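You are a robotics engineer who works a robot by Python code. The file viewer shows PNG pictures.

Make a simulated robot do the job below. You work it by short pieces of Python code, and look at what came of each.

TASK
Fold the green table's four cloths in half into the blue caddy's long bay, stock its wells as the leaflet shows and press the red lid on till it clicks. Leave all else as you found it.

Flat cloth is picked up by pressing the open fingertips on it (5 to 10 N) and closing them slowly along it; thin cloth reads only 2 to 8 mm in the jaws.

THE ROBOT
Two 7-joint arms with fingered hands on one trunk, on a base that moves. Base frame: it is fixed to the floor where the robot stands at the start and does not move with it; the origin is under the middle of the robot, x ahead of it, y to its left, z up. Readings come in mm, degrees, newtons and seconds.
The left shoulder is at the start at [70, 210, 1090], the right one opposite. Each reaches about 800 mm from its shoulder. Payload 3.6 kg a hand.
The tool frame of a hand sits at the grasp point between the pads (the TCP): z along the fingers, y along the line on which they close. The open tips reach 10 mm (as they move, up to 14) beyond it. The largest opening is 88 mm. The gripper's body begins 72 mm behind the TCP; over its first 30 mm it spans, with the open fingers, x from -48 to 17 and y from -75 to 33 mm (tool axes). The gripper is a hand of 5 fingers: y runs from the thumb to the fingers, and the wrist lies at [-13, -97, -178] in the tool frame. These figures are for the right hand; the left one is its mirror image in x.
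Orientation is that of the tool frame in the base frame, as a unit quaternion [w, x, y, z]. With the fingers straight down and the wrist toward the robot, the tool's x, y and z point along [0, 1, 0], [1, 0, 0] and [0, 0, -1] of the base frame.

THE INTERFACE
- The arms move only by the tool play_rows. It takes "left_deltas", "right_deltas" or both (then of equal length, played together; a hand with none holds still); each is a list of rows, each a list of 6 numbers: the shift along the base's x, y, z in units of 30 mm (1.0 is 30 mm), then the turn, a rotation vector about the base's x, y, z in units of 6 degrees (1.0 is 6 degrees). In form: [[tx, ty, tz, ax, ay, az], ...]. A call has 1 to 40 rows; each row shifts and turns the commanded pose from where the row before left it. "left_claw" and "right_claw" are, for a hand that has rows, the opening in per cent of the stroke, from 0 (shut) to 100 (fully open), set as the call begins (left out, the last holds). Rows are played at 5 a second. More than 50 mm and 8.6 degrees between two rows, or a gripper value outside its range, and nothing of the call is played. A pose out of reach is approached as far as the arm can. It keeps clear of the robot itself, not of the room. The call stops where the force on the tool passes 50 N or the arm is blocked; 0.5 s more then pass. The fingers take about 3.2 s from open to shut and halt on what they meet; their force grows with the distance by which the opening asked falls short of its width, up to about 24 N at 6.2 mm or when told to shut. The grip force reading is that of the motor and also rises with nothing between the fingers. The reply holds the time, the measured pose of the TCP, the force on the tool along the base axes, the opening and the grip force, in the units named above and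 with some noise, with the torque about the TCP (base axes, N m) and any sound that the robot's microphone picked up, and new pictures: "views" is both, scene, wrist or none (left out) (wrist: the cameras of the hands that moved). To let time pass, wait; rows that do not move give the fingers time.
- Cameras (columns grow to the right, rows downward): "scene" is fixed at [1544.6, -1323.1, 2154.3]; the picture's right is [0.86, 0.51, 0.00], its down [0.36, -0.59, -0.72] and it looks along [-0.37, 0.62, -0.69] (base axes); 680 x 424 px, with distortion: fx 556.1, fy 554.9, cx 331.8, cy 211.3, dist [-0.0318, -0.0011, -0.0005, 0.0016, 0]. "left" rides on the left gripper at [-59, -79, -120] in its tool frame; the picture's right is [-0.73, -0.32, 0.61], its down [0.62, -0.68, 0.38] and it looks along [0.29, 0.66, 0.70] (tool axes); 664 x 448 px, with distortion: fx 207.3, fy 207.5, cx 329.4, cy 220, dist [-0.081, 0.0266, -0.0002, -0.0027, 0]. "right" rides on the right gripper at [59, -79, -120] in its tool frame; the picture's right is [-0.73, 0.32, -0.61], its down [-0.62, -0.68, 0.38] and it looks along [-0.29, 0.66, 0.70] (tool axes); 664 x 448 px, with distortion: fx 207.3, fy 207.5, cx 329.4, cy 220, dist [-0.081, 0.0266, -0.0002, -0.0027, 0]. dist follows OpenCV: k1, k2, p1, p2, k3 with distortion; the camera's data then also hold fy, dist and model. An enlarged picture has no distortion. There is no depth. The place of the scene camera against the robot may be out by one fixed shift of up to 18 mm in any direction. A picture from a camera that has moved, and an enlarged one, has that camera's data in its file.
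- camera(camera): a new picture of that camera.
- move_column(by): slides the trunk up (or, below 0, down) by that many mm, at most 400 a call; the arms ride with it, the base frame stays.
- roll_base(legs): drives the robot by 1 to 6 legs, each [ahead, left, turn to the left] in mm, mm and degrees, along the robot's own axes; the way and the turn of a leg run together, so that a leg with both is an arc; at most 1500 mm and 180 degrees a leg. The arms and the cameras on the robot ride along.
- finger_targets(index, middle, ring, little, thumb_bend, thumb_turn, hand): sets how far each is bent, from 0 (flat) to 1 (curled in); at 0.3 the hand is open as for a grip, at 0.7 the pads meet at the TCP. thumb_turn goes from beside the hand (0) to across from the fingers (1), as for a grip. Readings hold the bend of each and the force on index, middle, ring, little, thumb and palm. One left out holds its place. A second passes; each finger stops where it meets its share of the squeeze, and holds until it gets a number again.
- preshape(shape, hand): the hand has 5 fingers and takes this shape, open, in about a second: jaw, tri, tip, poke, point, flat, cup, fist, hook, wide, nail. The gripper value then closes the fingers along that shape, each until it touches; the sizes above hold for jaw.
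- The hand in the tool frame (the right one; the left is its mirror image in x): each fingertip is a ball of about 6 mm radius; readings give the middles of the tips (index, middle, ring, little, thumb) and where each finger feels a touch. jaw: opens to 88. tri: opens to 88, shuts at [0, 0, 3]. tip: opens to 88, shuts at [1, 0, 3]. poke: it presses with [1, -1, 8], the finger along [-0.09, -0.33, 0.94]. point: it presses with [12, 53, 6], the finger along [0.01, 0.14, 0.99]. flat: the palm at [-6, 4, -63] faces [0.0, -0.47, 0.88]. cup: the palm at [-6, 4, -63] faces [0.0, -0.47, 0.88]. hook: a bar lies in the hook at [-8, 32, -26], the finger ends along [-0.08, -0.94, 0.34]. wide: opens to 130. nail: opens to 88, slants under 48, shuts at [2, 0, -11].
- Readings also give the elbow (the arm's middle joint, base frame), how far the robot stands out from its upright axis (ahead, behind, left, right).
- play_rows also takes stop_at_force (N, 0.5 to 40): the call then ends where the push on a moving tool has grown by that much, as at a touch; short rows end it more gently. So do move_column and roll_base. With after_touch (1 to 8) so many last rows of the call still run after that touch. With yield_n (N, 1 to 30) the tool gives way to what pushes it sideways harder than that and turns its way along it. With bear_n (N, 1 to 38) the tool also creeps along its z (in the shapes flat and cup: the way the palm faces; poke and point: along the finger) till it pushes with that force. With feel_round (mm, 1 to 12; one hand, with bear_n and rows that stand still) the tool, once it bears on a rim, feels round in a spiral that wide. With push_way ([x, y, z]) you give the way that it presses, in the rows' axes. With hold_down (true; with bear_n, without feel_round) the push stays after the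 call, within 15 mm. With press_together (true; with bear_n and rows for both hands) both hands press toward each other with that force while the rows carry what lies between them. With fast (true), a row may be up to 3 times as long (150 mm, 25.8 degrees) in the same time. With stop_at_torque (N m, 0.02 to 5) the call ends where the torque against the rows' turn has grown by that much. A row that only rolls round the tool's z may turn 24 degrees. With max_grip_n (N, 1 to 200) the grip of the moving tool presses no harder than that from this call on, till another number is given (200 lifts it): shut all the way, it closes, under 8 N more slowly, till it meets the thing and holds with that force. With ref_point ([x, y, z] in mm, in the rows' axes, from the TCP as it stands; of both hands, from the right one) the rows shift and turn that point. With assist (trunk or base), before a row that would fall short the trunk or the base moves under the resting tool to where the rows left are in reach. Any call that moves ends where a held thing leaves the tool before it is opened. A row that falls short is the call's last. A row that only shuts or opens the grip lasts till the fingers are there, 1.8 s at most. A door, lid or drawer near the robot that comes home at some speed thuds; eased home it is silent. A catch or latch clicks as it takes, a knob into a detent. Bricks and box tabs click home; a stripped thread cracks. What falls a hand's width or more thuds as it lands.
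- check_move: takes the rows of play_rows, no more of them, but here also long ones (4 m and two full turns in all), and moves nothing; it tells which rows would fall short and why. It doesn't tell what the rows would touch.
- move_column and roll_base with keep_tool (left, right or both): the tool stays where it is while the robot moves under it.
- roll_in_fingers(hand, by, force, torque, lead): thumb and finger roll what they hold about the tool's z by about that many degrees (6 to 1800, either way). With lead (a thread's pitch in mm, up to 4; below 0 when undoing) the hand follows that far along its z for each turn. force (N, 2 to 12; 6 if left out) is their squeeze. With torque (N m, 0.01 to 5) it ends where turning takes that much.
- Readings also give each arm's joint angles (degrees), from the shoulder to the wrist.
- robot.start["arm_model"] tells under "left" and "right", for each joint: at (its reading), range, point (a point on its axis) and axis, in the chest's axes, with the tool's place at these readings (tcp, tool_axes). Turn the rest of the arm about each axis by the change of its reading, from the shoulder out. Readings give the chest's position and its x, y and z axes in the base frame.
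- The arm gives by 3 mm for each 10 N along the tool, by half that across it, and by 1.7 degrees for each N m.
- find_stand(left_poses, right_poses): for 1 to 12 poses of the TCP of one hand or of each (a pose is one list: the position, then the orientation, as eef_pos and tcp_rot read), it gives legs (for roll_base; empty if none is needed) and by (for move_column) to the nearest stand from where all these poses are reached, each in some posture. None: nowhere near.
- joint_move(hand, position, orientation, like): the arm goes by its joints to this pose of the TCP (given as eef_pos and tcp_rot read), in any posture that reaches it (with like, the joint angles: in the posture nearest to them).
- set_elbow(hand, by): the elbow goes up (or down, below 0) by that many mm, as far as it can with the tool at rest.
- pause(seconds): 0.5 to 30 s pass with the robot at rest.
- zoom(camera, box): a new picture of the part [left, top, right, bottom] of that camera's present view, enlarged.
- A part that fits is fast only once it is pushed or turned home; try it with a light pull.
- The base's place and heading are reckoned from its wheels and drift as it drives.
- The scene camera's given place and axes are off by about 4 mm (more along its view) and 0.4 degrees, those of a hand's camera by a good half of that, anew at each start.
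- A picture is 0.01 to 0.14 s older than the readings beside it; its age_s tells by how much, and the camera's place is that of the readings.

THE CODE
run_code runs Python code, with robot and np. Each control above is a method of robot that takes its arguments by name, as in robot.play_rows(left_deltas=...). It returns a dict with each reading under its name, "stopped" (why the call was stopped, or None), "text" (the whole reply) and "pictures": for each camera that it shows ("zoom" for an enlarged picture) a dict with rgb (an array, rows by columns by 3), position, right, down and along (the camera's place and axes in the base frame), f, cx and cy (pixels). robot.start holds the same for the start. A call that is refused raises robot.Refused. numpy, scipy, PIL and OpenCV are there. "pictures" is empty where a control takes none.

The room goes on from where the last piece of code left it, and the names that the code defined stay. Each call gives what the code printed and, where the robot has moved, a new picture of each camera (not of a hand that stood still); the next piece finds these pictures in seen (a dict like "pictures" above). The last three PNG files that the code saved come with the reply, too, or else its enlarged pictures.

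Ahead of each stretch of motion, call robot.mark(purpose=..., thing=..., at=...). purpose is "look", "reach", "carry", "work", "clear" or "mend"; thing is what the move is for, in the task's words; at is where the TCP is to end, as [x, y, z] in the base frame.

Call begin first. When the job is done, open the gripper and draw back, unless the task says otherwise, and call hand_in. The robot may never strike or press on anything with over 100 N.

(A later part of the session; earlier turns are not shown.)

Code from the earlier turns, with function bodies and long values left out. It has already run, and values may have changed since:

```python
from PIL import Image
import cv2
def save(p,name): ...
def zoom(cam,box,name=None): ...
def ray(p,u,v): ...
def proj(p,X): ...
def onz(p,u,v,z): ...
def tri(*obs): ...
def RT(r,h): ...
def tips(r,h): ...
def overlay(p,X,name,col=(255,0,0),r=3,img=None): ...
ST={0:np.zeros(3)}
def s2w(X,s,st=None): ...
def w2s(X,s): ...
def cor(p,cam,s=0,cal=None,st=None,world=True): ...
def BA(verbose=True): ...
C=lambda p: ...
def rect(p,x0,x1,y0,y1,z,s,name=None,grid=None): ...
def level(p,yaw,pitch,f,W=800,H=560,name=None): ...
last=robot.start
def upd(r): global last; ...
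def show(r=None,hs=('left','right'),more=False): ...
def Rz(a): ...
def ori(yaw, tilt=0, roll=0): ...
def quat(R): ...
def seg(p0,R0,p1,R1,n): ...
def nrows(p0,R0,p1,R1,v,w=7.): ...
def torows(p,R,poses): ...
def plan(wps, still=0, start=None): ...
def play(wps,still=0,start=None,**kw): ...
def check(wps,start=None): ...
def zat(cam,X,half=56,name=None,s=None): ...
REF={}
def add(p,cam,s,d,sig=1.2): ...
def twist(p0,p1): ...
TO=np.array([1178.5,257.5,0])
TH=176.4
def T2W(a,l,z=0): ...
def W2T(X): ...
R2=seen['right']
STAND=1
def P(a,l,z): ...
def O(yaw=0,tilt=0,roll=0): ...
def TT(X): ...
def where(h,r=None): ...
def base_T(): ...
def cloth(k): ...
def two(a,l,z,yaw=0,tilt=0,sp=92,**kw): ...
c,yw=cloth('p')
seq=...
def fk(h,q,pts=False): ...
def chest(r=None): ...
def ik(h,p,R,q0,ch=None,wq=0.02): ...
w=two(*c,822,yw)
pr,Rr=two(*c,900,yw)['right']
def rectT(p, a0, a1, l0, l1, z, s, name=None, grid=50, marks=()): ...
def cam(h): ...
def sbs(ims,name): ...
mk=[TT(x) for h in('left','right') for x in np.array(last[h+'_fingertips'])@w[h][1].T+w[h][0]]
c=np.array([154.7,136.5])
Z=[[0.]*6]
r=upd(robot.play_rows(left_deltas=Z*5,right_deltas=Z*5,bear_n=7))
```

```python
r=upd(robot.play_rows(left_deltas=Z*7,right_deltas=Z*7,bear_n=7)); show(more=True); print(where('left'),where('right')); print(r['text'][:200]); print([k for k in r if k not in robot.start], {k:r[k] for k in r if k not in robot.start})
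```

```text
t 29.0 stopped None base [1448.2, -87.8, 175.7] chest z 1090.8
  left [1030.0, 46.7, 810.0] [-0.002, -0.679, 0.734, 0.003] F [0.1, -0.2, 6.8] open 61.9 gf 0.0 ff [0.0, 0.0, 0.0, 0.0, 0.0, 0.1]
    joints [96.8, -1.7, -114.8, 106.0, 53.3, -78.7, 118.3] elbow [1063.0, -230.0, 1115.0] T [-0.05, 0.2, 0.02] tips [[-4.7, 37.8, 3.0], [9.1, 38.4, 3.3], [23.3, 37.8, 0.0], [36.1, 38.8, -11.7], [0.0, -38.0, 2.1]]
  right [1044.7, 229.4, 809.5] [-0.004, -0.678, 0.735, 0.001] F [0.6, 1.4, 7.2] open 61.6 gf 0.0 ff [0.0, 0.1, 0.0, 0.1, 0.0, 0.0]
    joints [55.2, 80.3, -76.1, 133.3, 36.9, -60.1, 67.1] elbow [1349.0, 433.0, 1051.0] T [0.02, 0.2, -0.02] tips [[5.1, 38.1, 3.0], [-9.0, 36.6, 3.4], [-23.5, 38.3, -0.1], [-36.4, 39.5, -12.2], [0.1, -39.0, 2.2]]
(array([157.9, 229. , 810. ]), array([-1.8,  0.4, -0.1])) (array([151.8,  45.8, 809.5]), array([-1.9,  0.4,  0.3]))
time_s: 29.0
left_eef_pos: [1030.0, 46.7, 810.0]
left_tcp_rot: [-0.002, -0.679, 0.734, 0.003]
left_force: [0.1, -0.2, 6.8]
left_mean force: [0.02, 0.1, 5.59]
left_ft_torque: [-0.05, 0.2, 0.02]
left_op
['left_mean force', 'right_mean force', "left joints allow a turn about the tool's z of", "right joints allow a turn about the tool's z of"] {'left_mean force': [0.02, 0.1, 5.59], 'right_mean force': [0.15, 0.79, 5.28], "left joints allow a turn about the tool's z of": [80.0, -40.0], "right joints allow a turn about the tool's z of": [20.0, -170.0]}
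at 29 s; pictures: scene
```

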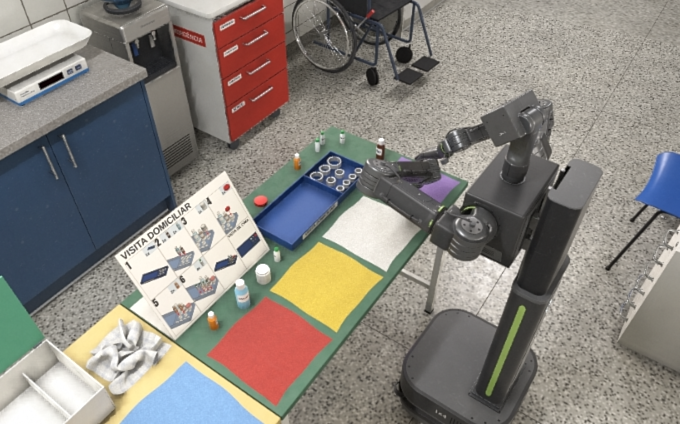

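```python
def tiltrow(deg): return [0,0,0]+list(Rz(TH-ST[STAND][2])@np.array([0,-deg/6,0]))
rows=[tiltrow(1.0)]+Z*13
r=upd(robot.play_rows(left_deltas=rows,right_deltas=rows,bear_n=7,left_claw=0,right_claw=0)); show(more=True); print(where('left'),where('right'))
```

```text
t 32.5 stopped None base [1448.2, -87.8, 175.7] chest z 1091.0
  left [1030.1, 46.8, 809.8] [-0.007, -0.68, 0.733, 0.009] F [-0.6, -0.8, 6.0] open 4.3 gf 23.8 ff [0.0, 0.0, 0.0, 0.0, 0.1, 0.0]
    joints [96.7, -2.0, -115.1, 106.4, 52.3, -79.3, 119.2] elbow [1063.0, -229.0, 1115.0] T [-0.05, 0.1, 0.01] tips [[-1.8, 5.2, 2.8], [7.1, 0.9, 2.5], [23.3, 0.6, -0.1], [35.7, 0.5, -9.7], [-1.4, -4.9, -0.7]]
  right [1044.3, 229.5, 809.1] [-0.009, -0.677, 0.735, 0.007] F [0.7, 0.7, 8.5] open 4.7 gf 23.7 ff [1.0, 0.0, 0.0, 0.1, 0.1, 0.0]
    joints [54.7, 80.5, -76.2, 133.7, 35.3, -59.7, 68.1] elbow [1350.0, 433.0, 1051.0] T [-0.01, 0.09, 0.0] tips [[4.3, 6.4, 3.0], [-8.5, 1.6, 2.0], [-22.7, 1.1, -0.4], [-35.9, 3.2, -9.9], [1.4, -2.7, -2.1]]
(array([157.8, 228.9, 809.8]), array([-1.6,  1.3, -0.1])) (array([152.2,  45.7, 809.1]), array([-2. ,  1.3,  0.2]))
at 33 s; pictures: scene, right, left
```

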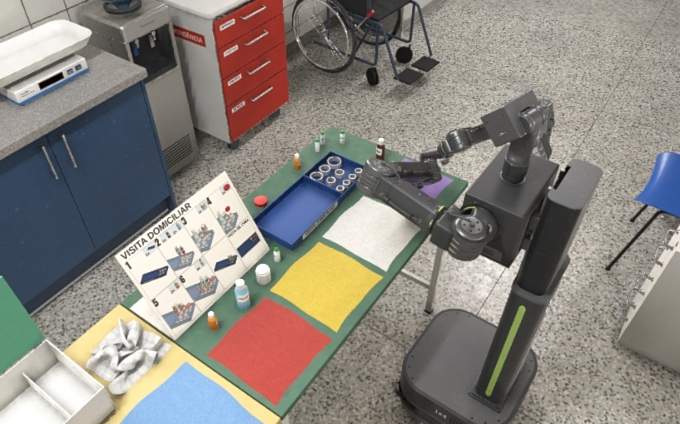

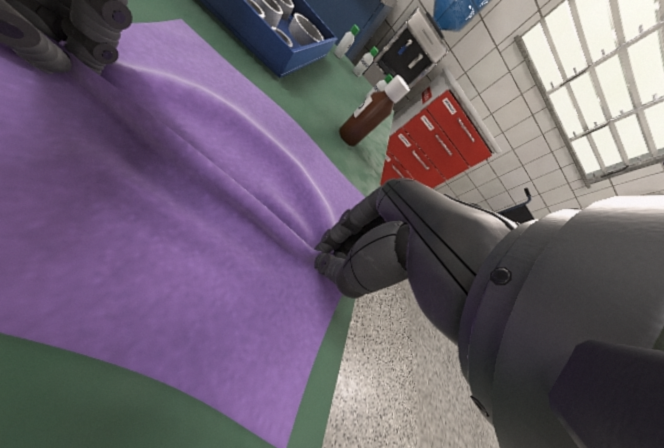

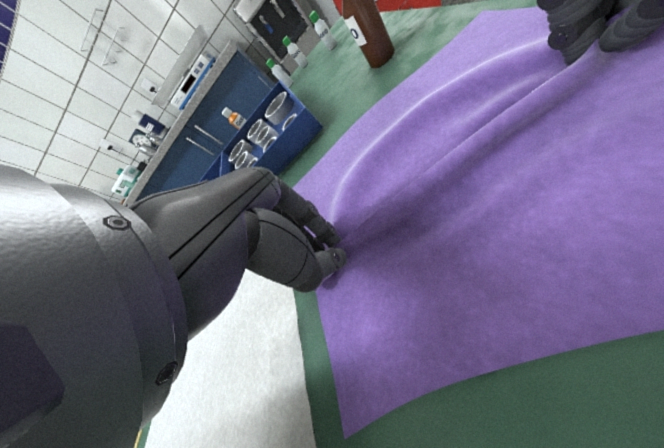

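```python
sbs([rectT(cam('right'),0,320,-20,300,802,.7),rectT(cam('left'),0,320,-20,300,802,.7)],'a.png')
zoom('right',[250,170,430,330],'b.png');zoom('left',[240,170,420,330],'c.png');
```

```text
at 35 s; pictures: a.png, b.png, c.png
```

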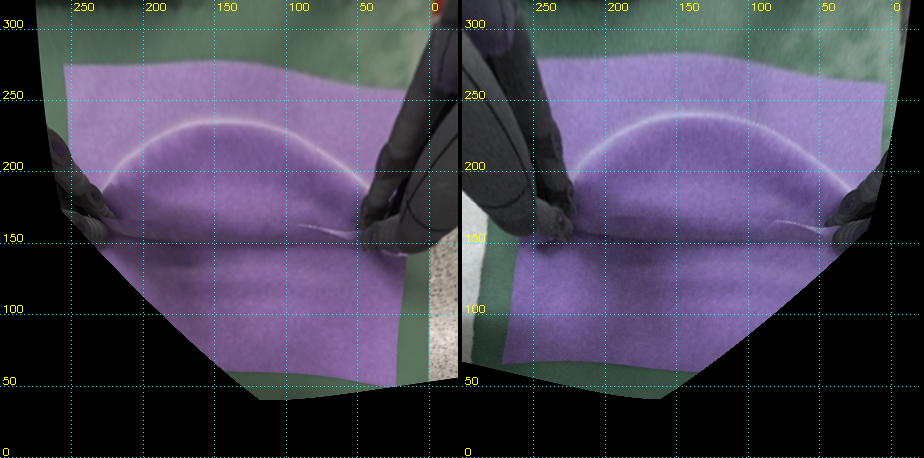

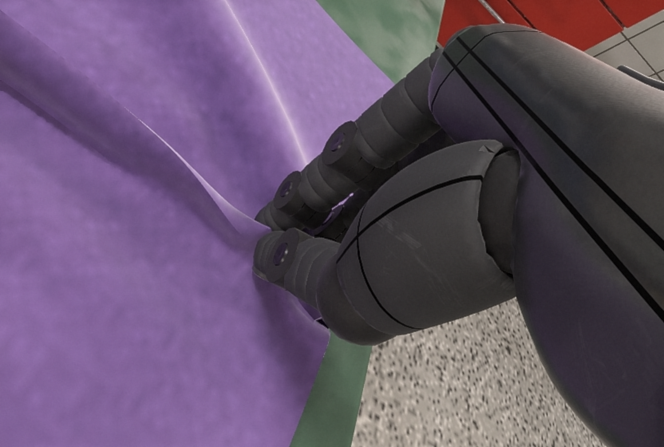

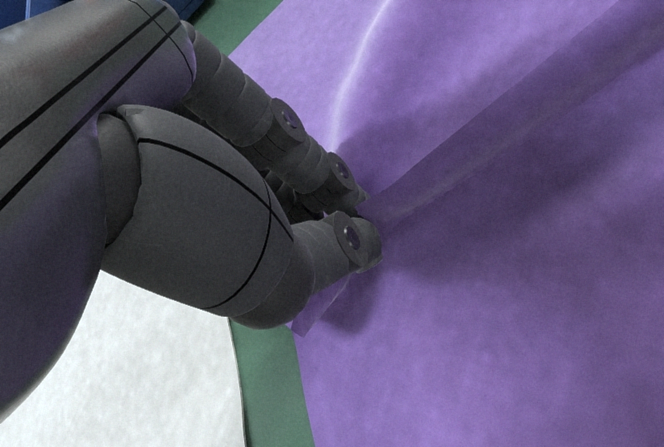

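```python
robot.mark(purpose='carry',thing='purple cloth',at=two(*c,985,yw)['right'][0].round().tolist())
r=play([two(*c,835,yw,1,v=9),two(c[0]+10,c[1]+15,900,yw,4,v=17),two(c[0]+30,c[1]+50,985,yw,10,v=22)]); show(more=True); print(where('left'),where('right'))
```

```text
t 37.9 stopped None base [1448.2, -87.8, 175.7] chest z 1089.1
  left [997.8, -1.5, 981.9] [-0.059, -0.674, 0.735, 0.058] F [0.4, 0.0, 0.3] open 0.0 gf 24.1 ff [0.0, 0.0, 0.1, 0.0, 0.2, 0.2]
    joints [128.8, 8.2, -113.7, 117.4, 70.8, -71.9, 113.2] elbow [1117.0, -287.0, 1273.0] T [0.0, 0.01, 0.0] tips [[-5.1, 4.3, 3.9], [8.8, -2.5, 2.8], [23.1, -1.0, 0.8], [35.9, -0.5, -9.9], [-4.1, -5.6, 0.9]]
  right [1013.0, 182.9, 981.6] [-0.057, -0.677, 0.731, 0.062] F [-0.6, -0.1, -1.4] open 0.0 gf 24.1 ff [0.1, 0.0, 0.0, 0.1, 0.0, 0.1]
    joints [82.3, 72.7, -69.2, 138.9, 56.0, -81.0, 66.1] elbow [1300.0, 424.0, 1084.0] T [-0.02, 0.04, 0.02] tips [[6.3, 5.3, 4.3], [-10.0, -2.6, 3.3], [-23.3, -0.6, -0.5], [-35.9, -0.5, -10.2], [2.3, -4.3, 1.5]]
(array([187.8, 278.6, 981.9]), array([-2.2,  9.5,  0.5])) (array([181.3,  93.7, 981.6]), array([-1.7,  9.7, -0. ]))
at 38 s; pictures: scene, right, left
```

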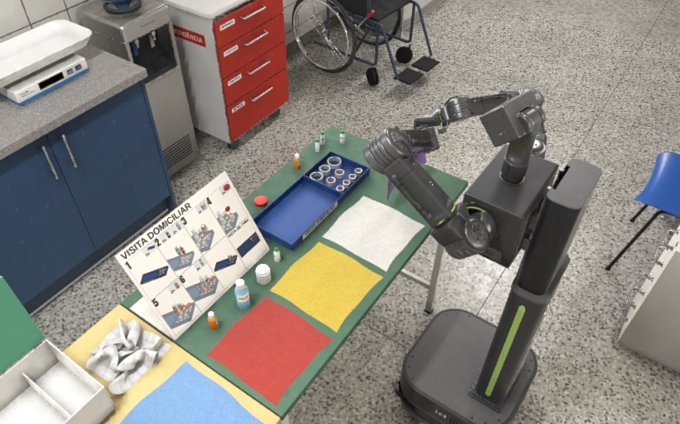

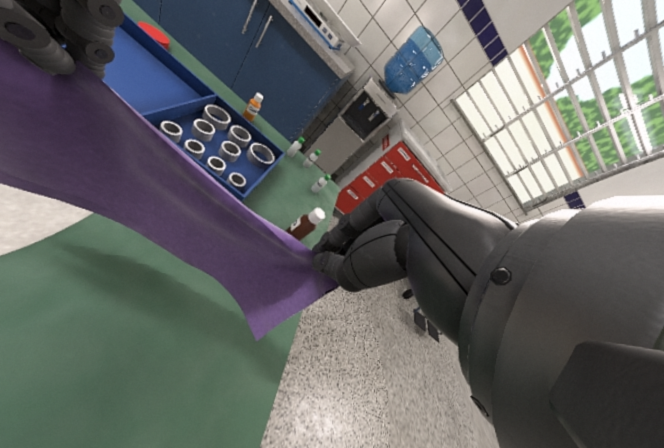

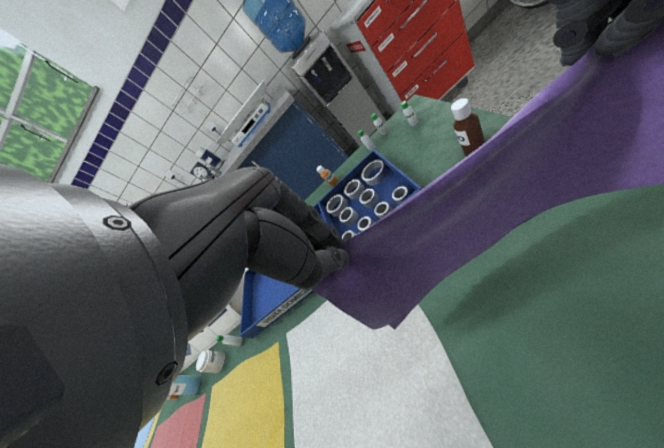

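```python
za1=zoom('right',[150,170,400,370],'a.png');za2=zoom('left',[280,180,520,360],'b.png');za3=zoom('scene',[350,125,463,215],'c.png')
```

```text
at 39 s; pictures: a.png, b.png, c.png
```

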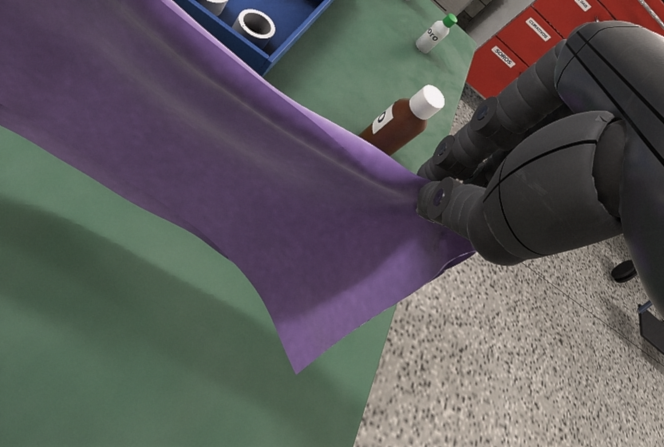

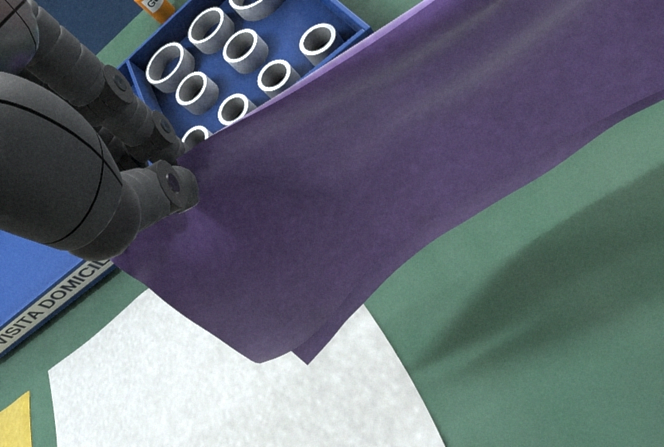

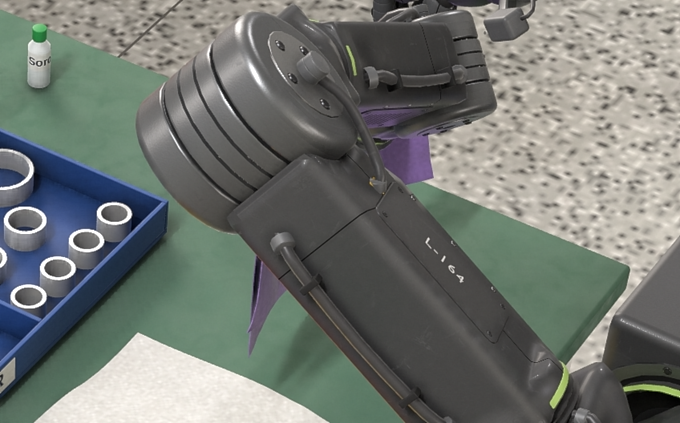

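```python
show()
X,e=tri((cor(za2,'left',1),308,365),(C(za3),249,359)); print(W2T(X),e)
X,e=tri((cor(za1,'right',1),296,374),(C(za3),433,178)); print(W2T(X),e)
def ona(p,u,v,a):
    o,d=ray(p,u,v); o=W2T(o); d=d@Rz(TH); return o+d*(a-o[0])/d[0]
for a in(175,185,195): print(a,[ona(cor(za2,'left',1),u,v,a) for u,v in[(308,365),(258,362),(440,235),(660,100),(113,260)]],[ona(cor(za1,'right',1),u,v,a) for u,v in[(296,374),(230,258),(0,125),(475,255)]])
rectT(cam('right'),250,560,150,700,838,.7,'a.png');
```

```text
t 37.9 stopped None base [1448.2, -87.8, 175.7] chest z 1089.1
  left [997.8, -1.5, 981.9] [-0.059, -0.674, 0.735, 0.058] F [0.4, 0.0, 0.3] open 0.0 gf 24.1 ff [0.0, 0.0, 0.1, 0.0, 0.2, 0.2]
  right [1013.0, 182.9, 981.6] [-0.057, -0.677, 0.731, 0.062] F [-0.6, -0.1, -1.4] open 0.0 gf 24.1 ff [0.1, 0.0, 0.0, 0.1, 0.0, 0.1]
[168.9 308.2 852.1] [0.1, 0.1]
[142.4  77.5 878.5] [0.2, 0.2]
175 [array([175. , 314.5, 834.9]), array([175. , 323.3, 869. ]), array([175. , 225.6, 876.1]), array([175. , 138. , 870.2]), array([175. , 301.8, 985.6])] [array([175. ,  33.6, 761.9]), array([175. , 126.4, 869. ]), array([175. , 227.4, 874. ]), array([175. ,  65.5, 972.2])]
185 [array([185. , 324.9, 806.1]), array([185. , 334.8, 844.1]), array([185. , 225.9, 852. ]), array([185. , 128.3, 845.4]), array([185. , 310.7, 974. ])] [array([185. ,  20.2, 726.3]), array([185. , 123.1, 845.1]), array([185. , 235.2, 850.6]), array([185. ,  55.5, 959.6])]
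195 [array([195. , 335.3, 777.3]), array([195. , 346.2, 819.2]), array([195. , 226.2, 827.9]), array([195. , 118.6, 820.6]), array([195. , 319.7, 962.5])] [array([195. ,   6.8, 690.8]), array([195. , 119.9, 821.2]), array([195. , 242.9, 827.3]), array([195. ,  45.6, 947. ])]
at 39 s; pictures: a.png
```

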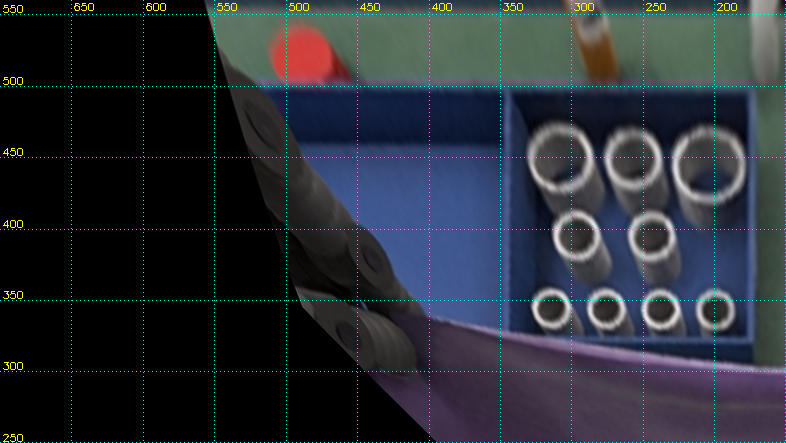

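```python
BL=490
robot.mark(purpose='carry',thing='purple cloth',at=two(490,BL,940,0,28)['right'][0].round().tolist())
mv=[two(300,370,990,0,16,v=40),two(440,BL-10,985,0,24,v=35),two(478,BL,965,0,27,v=22),two(490,BL,940,0,28,v=14)]
r=robot.check_move(**plan(mv+[two(440,BL,893,0,28),two(362,BL,846,0,22)])); print(r['text'][:300])
if r['text'].startswith('every'):
    r=play(mv); show(more=True); print(where('left'),where('right'))
```

```text
every row is in reach
left fingertips at the last pose, as now bent (base frame): [[805.0, -290.0, 844.0], [811.0, -305.0, 842.0], [809.0, -319.0, 845.0], [812.0, -332.0, 855.0], [815.0, -293.0, 843.0]]
right fingertips at the last pose, as now bent (base frame): [[812.0, -118.0, 843.0], [819.0, -10
t 44.2 stopped None base [1448.2, -87.8, 175.7] chest z 1089.0
  left [681.6, -290.0, 940.8] [-0.164, -0.67, 0.702, 0.178] F [0.8, -0.2, 2.2] open 0.0 gf 23.9 ff [0.0, 0.0, 0.0, 0.0, 0.1, 0.0]
    joints [102.8, 39.5, -119.0, 74.2, 36.4, -30.2, 81.1] elbow [1102.0, -445.0, 1132.0] T [-0.01, -0.2, -0.01] tips [[-5.1, 4.3, 3.9], [8.8, -2.5, 2.8], [23.1, -1.0, 0.8], [35.9, -0.5, -9.9], [-4.1, -5.6, 0.9]]
  right [690.0, -106.1, 939.4] [-0.168, -0.669, 0.702, 0.175] F [-1.4, -1.7, -1.0] open 0.0 gf 23.6 ff [0.1, 0.0, 0.0, 0.0, 0.0, 0.0]
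    joints [88.4, -8.2, -96.3, 40.4, 32.1, -49.0, 74.6] elbow [1092.0, 81.0, 1077.0] T [0.15, -0.03, -0.15] tips [[6.3, 5.3, 4.3], [-10.0, -2.6, 3.3], [-23.3, -0.6, -0.5], [-35.9, -0.5, -10.2], [2.3, -4.3, 1.5]]
(array([490. , 581.7, 940.8]), array([-0.1, 28. , -0.5])) (array([490.3, 397.6, 939.4]), array([-0. , 28.1,  0.1]))
at 44 s; pictures: scene, right, left
```

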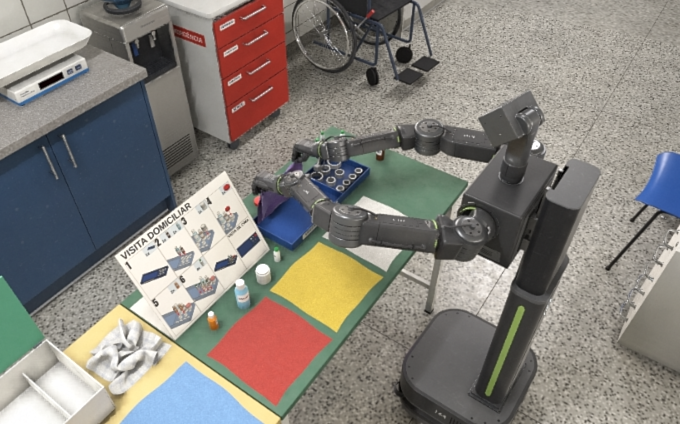

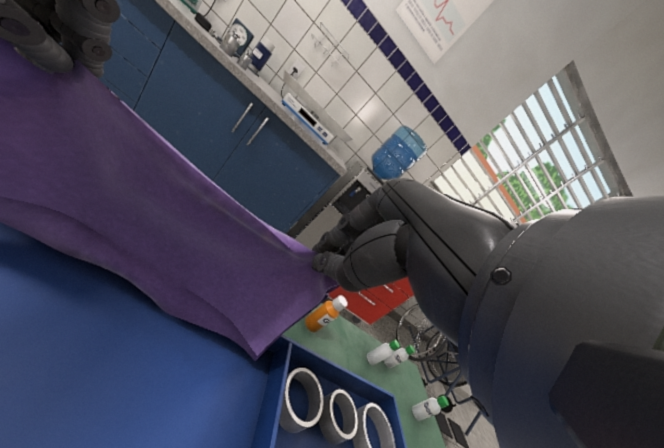

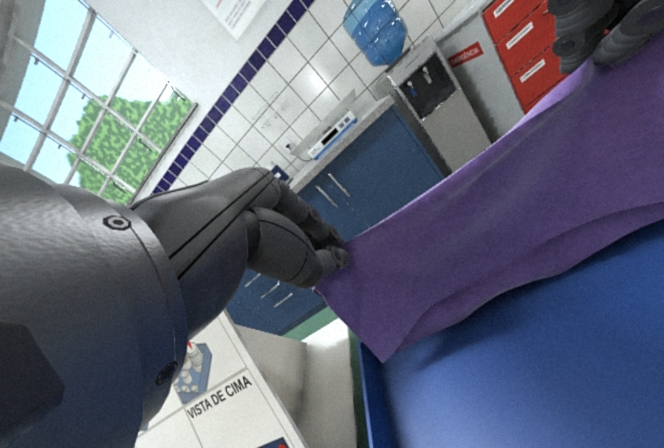

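```python
za1=zoom('right',[100,200,380,400],'a.png');za2=zoom('left',[300,200,620,420],'b.png');za3=zoom('scene',[235,155,348,245],'c.png')
```

```text
at 44 s; pictures: a.png, b.png, c.png
```

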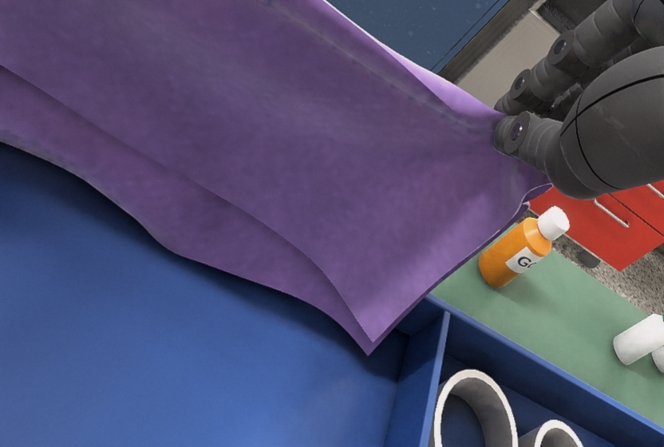

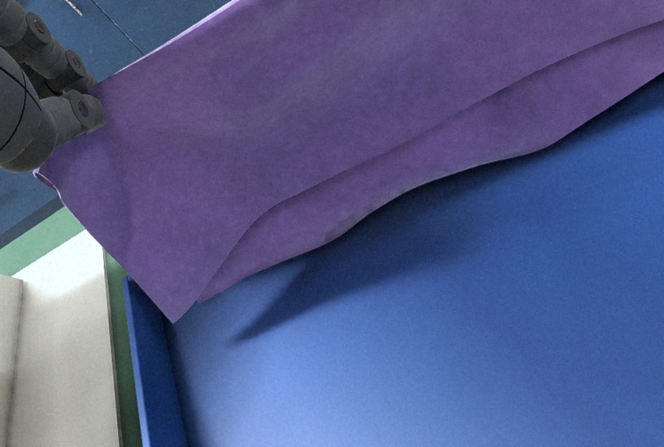

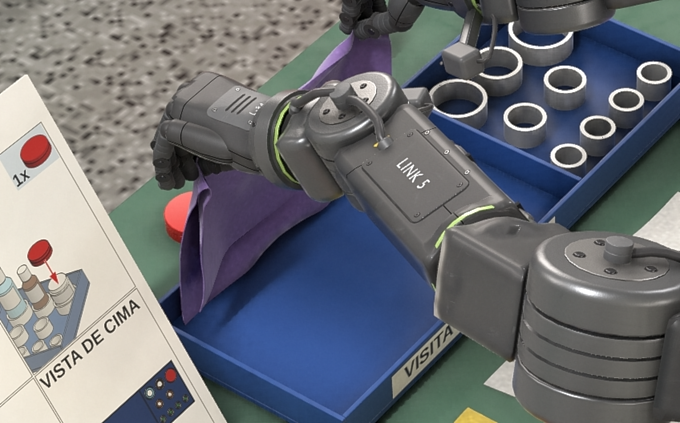

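```python
X,e=tri((cor(za2,'left',1),174,323),(C(za3),186,324)); print(W2T(X),e)
print([W2T(onz(cor(za2,'left',1),u,v,808)) for u,v in[(198,303),(325,243),(420,185),(545,148)]],[W2T(onz(cor(za1,'right',1),u,v,808)) for u,v in[(368,355),(170,250),(0,142)]])
robot.mark(purpose='work',thing='purple cloth',at=two(365,BL,846,0,22)['right'][0].round().tolist())
r=play([two(470,BL,928,0,28,v=12),two(440,BL,905,0,28,v=13),two(405,BL,876,0,26,v=13)]); show(); print(where('left'),where('right'))
za3=zoom('scene',[235,165,348,255],'c.png')
```

```text
[476.9 622.7 828.1] [1.0, 1.0]
[array([491.5, 616.7, 808. ]), array([489.4, 546.1, 808. ]), array([493. , 498.5, 808. ]), array([483.9, 457. , 808. ])] [array([481.2, 366.3, 808. ]), array([484. , 459.5, 808. ]), array([491.3, 527.6, 808. ])]
t 47.2 stopped None base [1448.2, -87.8, 175.7] chest z 1089.5
  left [766.6, -293.9, 876.3] [-0.156, -0.673, 0.704, 0.164] F [0.8, 0.3, 2.1] open 0.0 gf 23.6 ff [0.1, 0.0, 0.0, 0.0, 0.0, 0.1]
  right [775.2, -111.2, 876.4] [-0.154, -0.673, 0.705, 0.162] F [-0.9, -0.6, -0.9] open 0.0 gf 24.5 ff [0.0, 0.0, 0.0, 0.1, 0.0, 0.0]
(array([404.9, 581.6, 876.3]), array([ 0.1, 26.2, -0.1])) (array([405. , 398.7, 876.4]), array([ 0. , 25.8, -0.1]))
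at 47 s; pictures: scene, right, left, c.png
```

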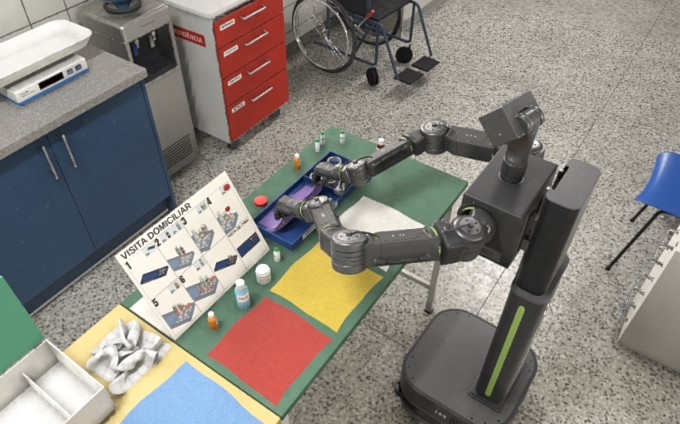

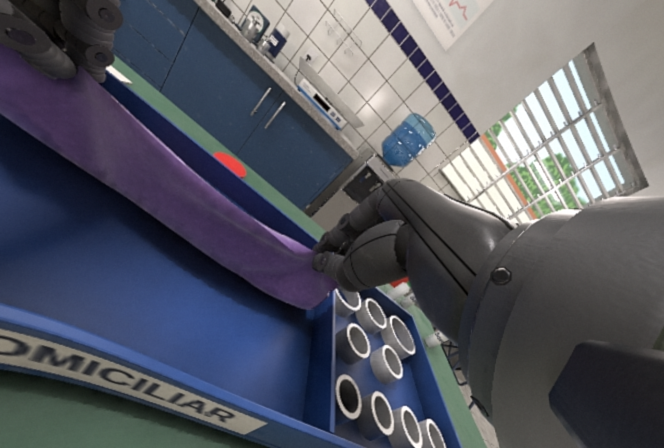

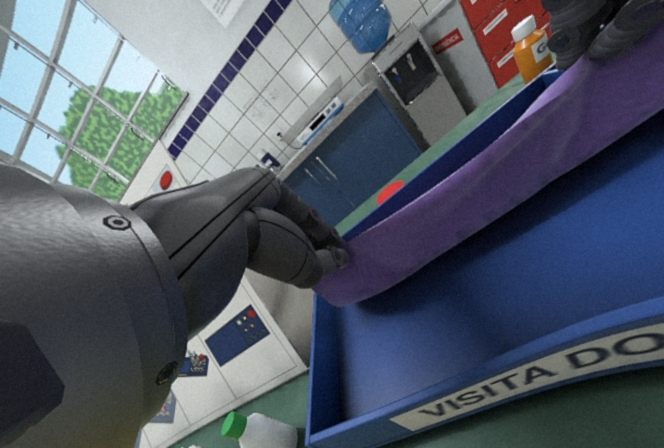

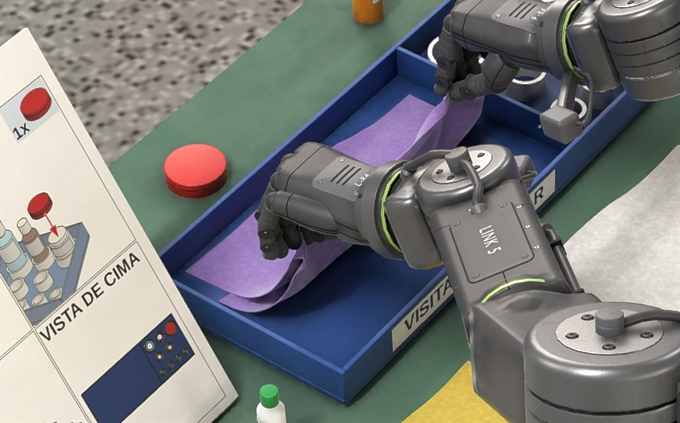

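```python
print([W2T(onz(C(za3),u,v,806)) for u,v in[(186,270),(218,301),(408,95)]])
r=play([two(378,BL,856,0,23,v=12),two(358,BL,846,0,20,v=10)]); show(); print(where('left'),where('right'))
za3=zoom('scene',[235,165,348,255],'c.png')
```

```text
[array([498.6, 601.1, 806. ]), array([459.5, 612.3, 806. ]), array([479.6, 355.7, 806. ])]
t 48.8 stopped None base [1448.2, -87.8, 175.7] chest z 1089.7
  left [814.1, -296.5, 845.8] [-0.121, -0.68, 0.712, 0.126] F [0.0, 0.4, 1.8] open 0.0 gf 24.5 ff [0.0, 0.0, 0.0, 0.0, 0.0, 0.0]
  right [822.3, -112.3, 846.2] [-0.12, -0.679, 0.712, 0.127] F [-0.7, -1.3, -0.8] open 0.0 gf 23.9 ff [0.0, 0.0, 0.0, 0.0, 0.0, 0.1]
(array([357.4, 582. , 845.8]), array([ 0.1, 20.1,  0.1])) (array([357.9, 397.6, 846.2]), array([-0. , 20.1, -0.1]))
at 49 s; pictures: scene, right, left, c.png
```

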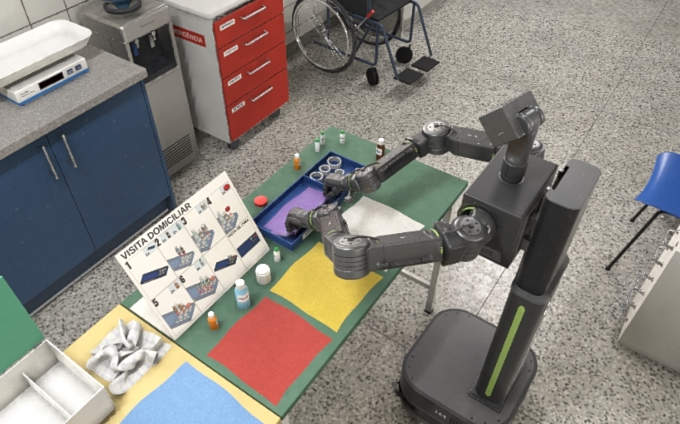

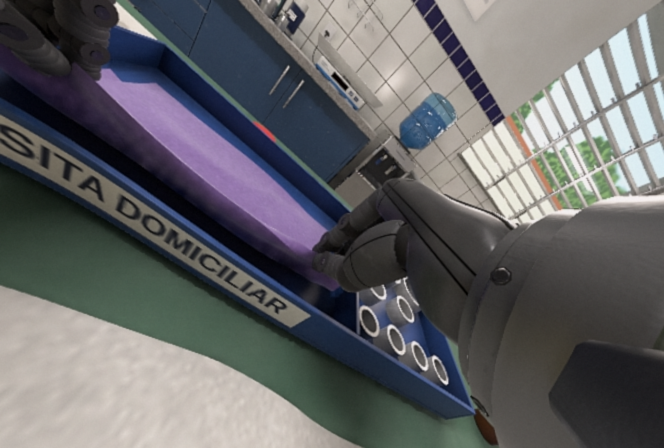

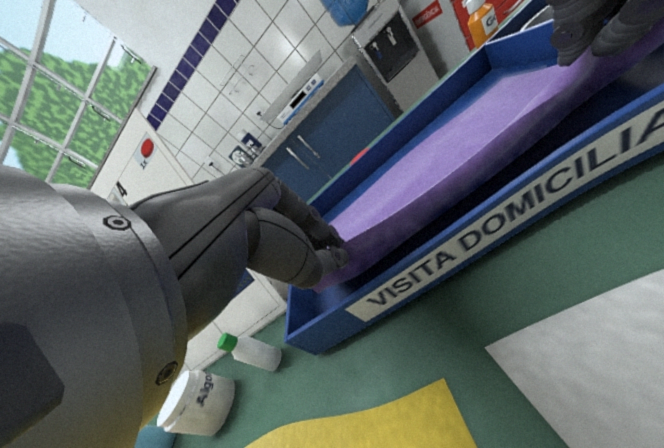

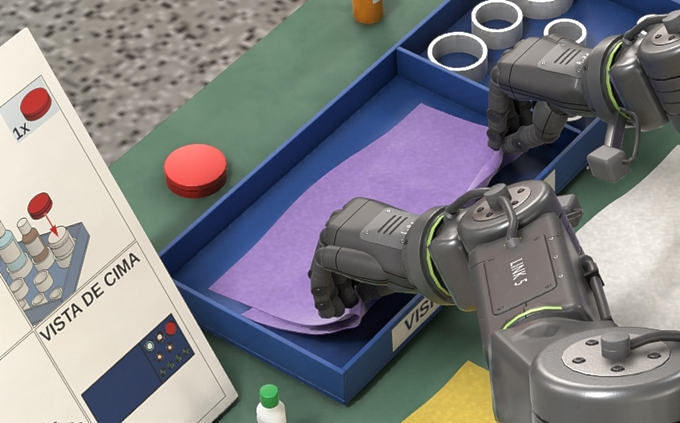

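```python
robot.mark(purpose='clear',thing='purple cloth',at=two(300,BL-20,900,0,15)['right'][0].round().tolist())
r=upd(robot.play_rows(left_deltas=Z*5,right_deltas=Z*5,left_claw=30,right_claw=30)); show()
r=play([two(354,BL,868,0,20,v=11),two(320,BL-12,905,0,15,v=20)],left_claw=50,right_claw=50); show()
za3=zoom('scene',[235,165,348,255],'c.png')
sbs([rectT(cam('right'),300,520,320,660,806,.6),rectT(cam('left'),300,520,320,660,806,.6)],'a.png')
```

```text
t 50.5 stopped None base [1448.2, -87.8, 175.7] chest z 1089.7
  left [814.1, -296.5, 845.8] [-0.12, -0.68, 0.712, 0.125] F [0.0, 0.2, 1.8] open 27.7 gf 0.0 ff [0.0, 0.0, 0.0, 0.1, 0.0, 0.0]
  right [822.3, -112.3, 846.0] [-0.12, -0.679, 0.712, 0.127] F [-0.6, -1.1, -1.1] open 27.4 gf 0.1 ff [0.1, 0.1, 0.1, 0.0, 0.0, 0.0]
t 52.4 stopped None base [1448.2, -87.8, 175.7] chest z 1090.1
  left [851.7, -286.3, 904.5] [-0.091, -0.685, 0.717, 0.094] F [0.6, 0.1, 0.7] open 43.2 gf 0.1 ff [0.0, 0.1, 0.0, 0.1, 0.1, 0.1]
  right [860.6, -102.7, 903.8] [-0.091, -0.684, 0.717, 0.095] F [-0.9, -0.6, -1.4] open 43.6 gf 0.2 ff [0.0, 0.1, 0.0, 0.0, 0.0, 0.2]
at 52 s; pictures: scene, right, left, c.png, a.png
```

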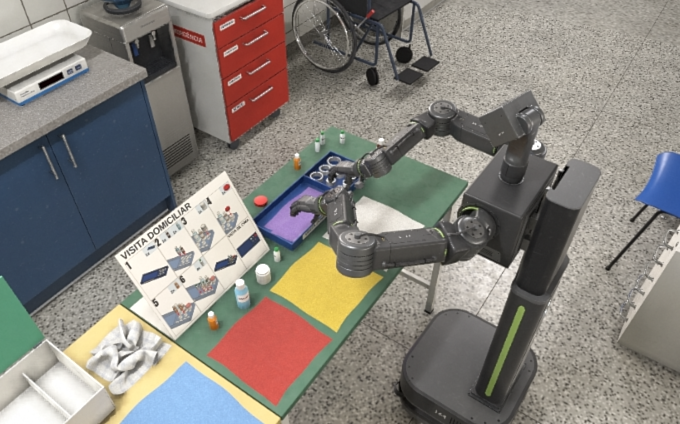

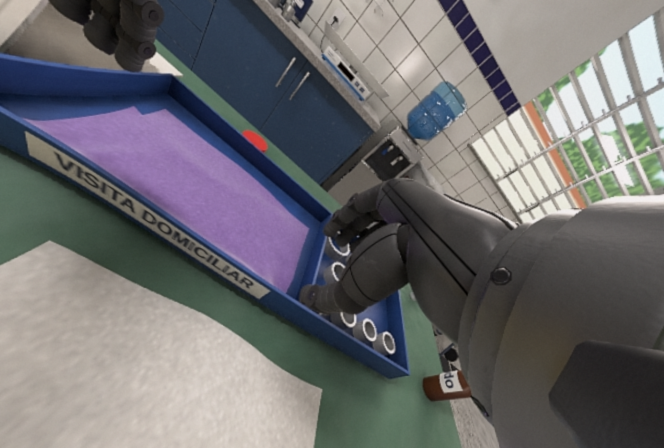

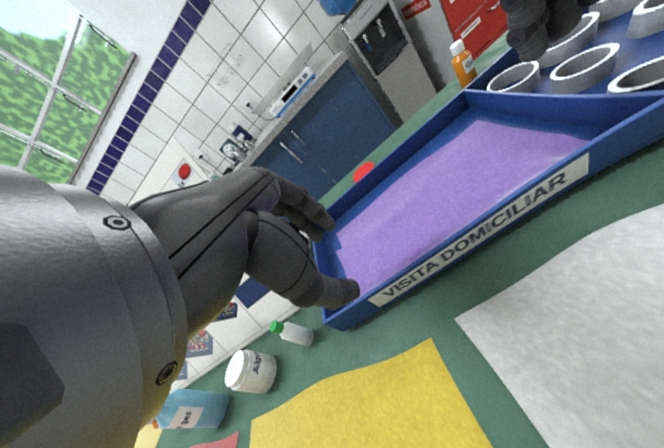

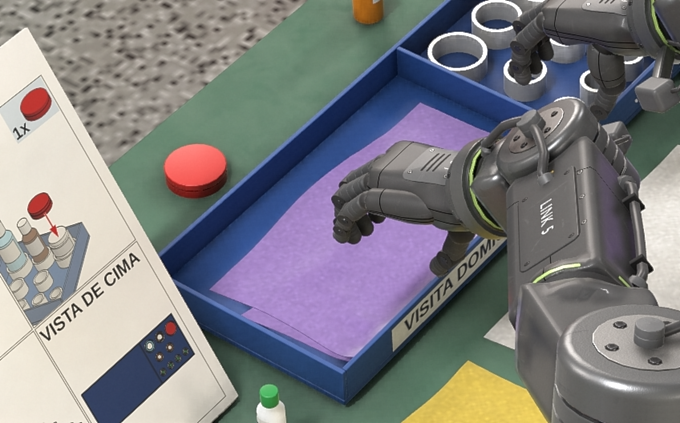

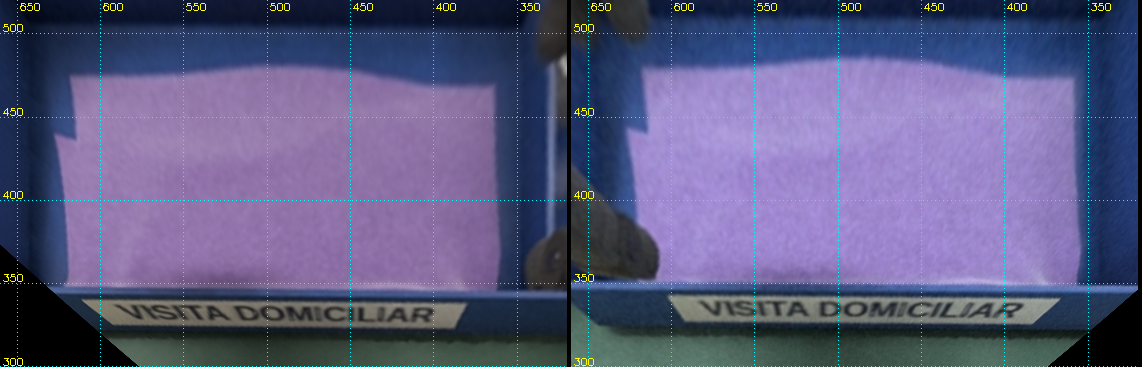

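```python
robot.mark(purpose='mend',thing='purple cloth',at=P(420,580,817).round().tolist())
mv=[dict(left=(P(400,578,875),O(0,0)),v=30),dict(left=(P(421,579,840),O(0,-4)),v=20),dict(left=(P(421,579,823),O(0,-4)),v=10)]
r=robot.check_move(**plan(mv)); print(r['text'][:100])
r=play(mv,left_claw=86); show(hs=['left']); print([TT(x) for x in tips(last,'left')])
f0=np.array(last['left_force'])
r=upd(robot.play_rows(left_deltas=Z*8,bear_n=3)); show(hs=['left'],more=True); print([TT(x) for x in tips(last,'left')])
za3=zoom('scene',[235,165,348,255],'c.png'); zoom('left',[250,130,500,340],'b.png');
```

```text
every row is in reach
left fingertips at the last pose, as now bent (base frame): [[723.0, -284.0, 8
t 54.5 stopped None base [1448.2, -87.8, 175.7] chest z 1090.2
  left [749.9, -290.4, 823.4] [0.025, -0.688, 0.725, -0.024] F [0.4, 0.0, 0.1] open 75.2 gf 0.0 ff [0.0, 0.1, 0.0, 0.0, 0.0, 0.0]
[array([465.4, 573.9, 817.2]), array([464.2, 589. , 817.8]), array([465.5, 601.7, 819.3]), array([465.6, 615. , 833.1]), array([375.8, 578.5, 825.2])]
t 56.4 stopped None base [1448.2, -87.8, 175.7] chest z 1090.2
  left [750.4, -290.7, 819.7] [0.023, -0.689, 0.724, -0.023] F [0.8, -0.5, 3.2] open 74.9 gf 0.1 ff [0.0, 0.0, 0.0, 0.0, 0.0, 0.1]
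    joints [96.1, 35.0, -119.7, 65.9, 82.8, -40.6, 42.0] elbow [1088.0, -424.0, 1104.0] T [-0.03, 0.16, 0.04] tips [[-4.7, 44.0, 3.2], [8.8, 43.9, 2.8], [23.0, 43.8, 1.0], [36.3, 42.8, -12.8], [-0.6, -46.0, 1.4]]
[array([465. , 574.4, 813.7]), array([464.9, 587.9, 814. ]), array([465. , 602.1, 815.8]), array([464.9, 615.4, 829.6]), array([375.3, 578.7, 821.3])]
at 56 s; pictures: scene, left, c.png, b.png
```

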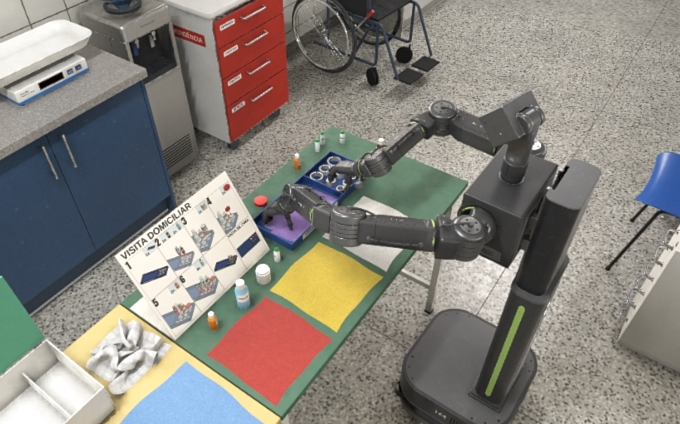

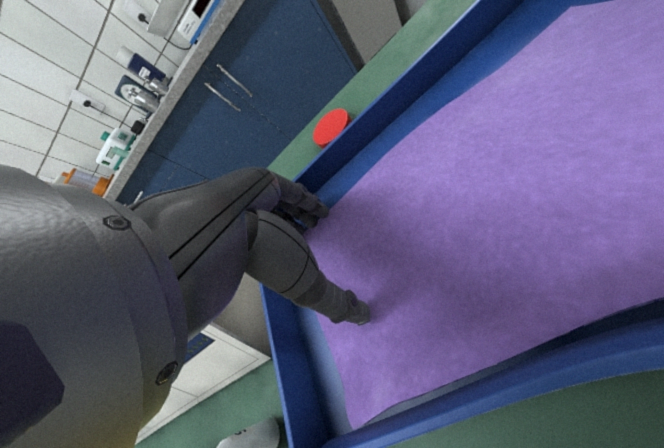

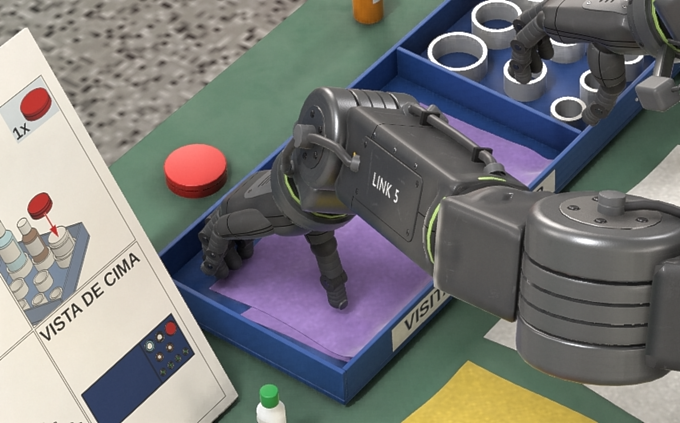

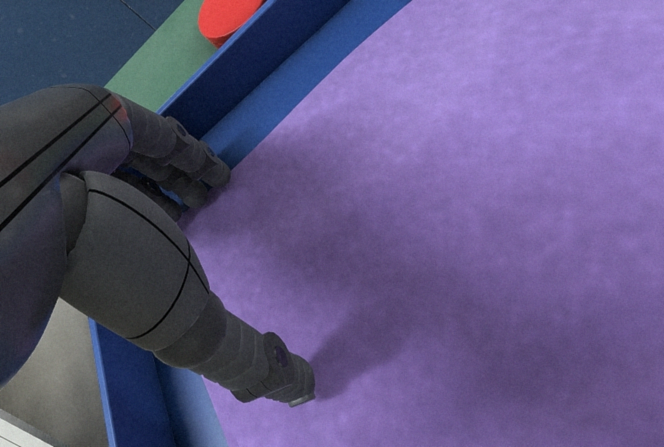

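```python
def dT(da,dl,dz=0): return Rz(TH-ST[STAND][2])@np.array([da,dl,dz],float)
def drow(da,dl,dz=0): return list(dT(da,dl,dz)/30)+[0,0,0]
robot.mark(purpose='mend',thing='purple cloth',at=P(399,585,819).round().tolist())
r=upd(robot.play_rows(left_deltas=[drow(-22/7,6/7)]*7,bear_n=3)); show(hs=['left'],more=True); print([TT(x) for x in tips(last,'left')])
za3=zoom('scene',[235,165,348,255],'c.png')
sbs([rectT(cam('right'),300,520,320,660,808,.6),rectT(cam('left'),300,520,320,660,808,.6)],'a.png')
```

```text
t 58.3 stopped None base [1448.2, -87.8, 175.7] chest z 1090.2
  left [772.6, -297.7, 820.3] [0.023, -0.689, 0.724, -0.023] F [-0.2, 0.7, 3.2] open 75.2 gf 0.0 ff [0.1, 0.0, 0.0, 0.0, 0.1, 0.1]
    joints [98.2, 39.5, -120.9, 74.3, 77.8, -40.9, 47.6] elbow [1100.0, -445.0, 1112.0] T [-0.09, 0.14, 0.01] tips [[-4.7, 44.0, 3.2], [8.6, 43.0, 2.8], [23.0, 43.8, 1.0], [36.0, 42.3, -13.0], [-0.6, -46.0, 1.4]]
[array([442.5, 580.3, 814.3]), array([441.5, 593.6, 814.7]), array([442.5, 608. , 816.4]), array([441.9, 621. , 830.5]), array([352.8, 584.6, 821.9])]
at 58 s; pictures: scene, left, c.png, a.png
```

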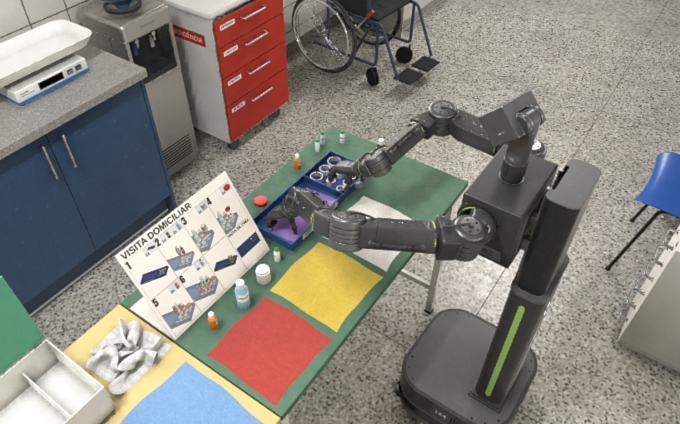

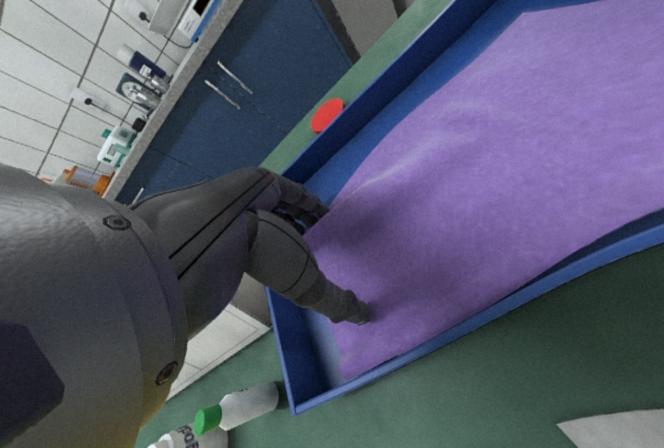

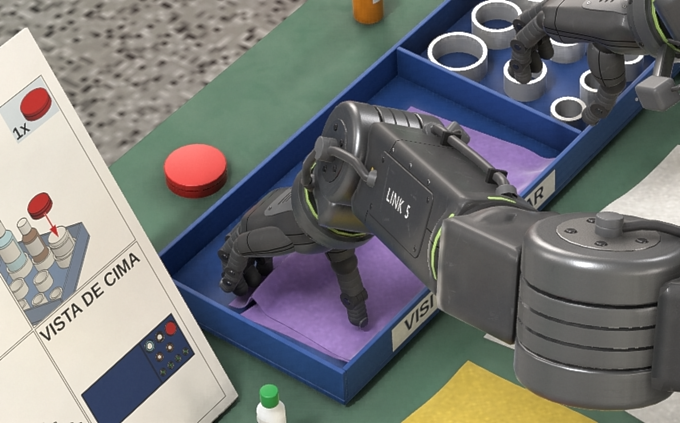

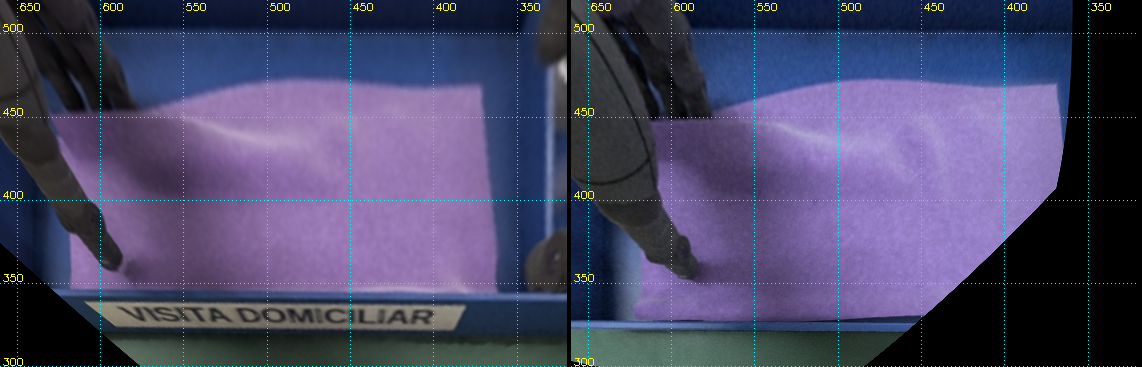

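```python
c,yw=cloth('w'); print(c,yw)
robot.mark(purpose='reach',thing='white cloth',at=two(c[0]+10,c[1],815,yw,1)['right'][0].round().tolist())
r=play([dict(left=(P(399,585,845),O(0,-4)),v=14),dict(left=(P(385,580,885),O(0,0)),right=(P(300,380,902),O(0,12)),v=25),two(240,440,885,yw,3,v=35),two(c[0]+25,c[1]+4,868,yw,1,v=28)],left_claw=72,right_claw=72); show(); print(where('left'),where('right'))
za3=zoom('scene',[235,165,348,255],'c.png')
w=two(c[0]+10,c[1],822,yw,1)
mk=[TT(x) for h in('left','right') for x in np.array(last[h+'_fingertips'])@w[h][1].T+w[h][0]]
sbs([rectT(cam('right'),0,320,260,570,801.5,.7,marks=mk),rectT(cam('left'),0,320,260,570,801.5,.7,marks=mk),rectT(C(REF['w']),0,320,260,570,804,.7,marks=mk)],'a.png')
```

```text
[155.  412.5] -2.3489859693396316
t 61.6 stopped None base [1448.2, -87.8, 175.7] chest z 1089.7
  left [991.1, -230.6, 866.6] [-0.006, -0.676, 0.737, 0.004] F [0.1, 0.3, 0.1] open 62.6 gf 0.1 ff [0.0, 0.0, 0.1, 0.1, 0.1, 0.0]
  right [1006.6, -47.7, 868.0] [-0.005, -0.675, 0.738, 0.008] F [-0.3, -0.1, -0.2] open 62.3 gf 0.1 ff [0.0, 0.0, 0.0, 0.0, 0.0, 0.1]
(array([183.7, 507.8, 866.6]), array([-2.2,  0.8,  0.2])) (array([176.8, 324.4, 868. ]), array([-2.4,  1.1, -0.2]))
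at 62 s; pictures: scene, right, left, c.png, a.png
```

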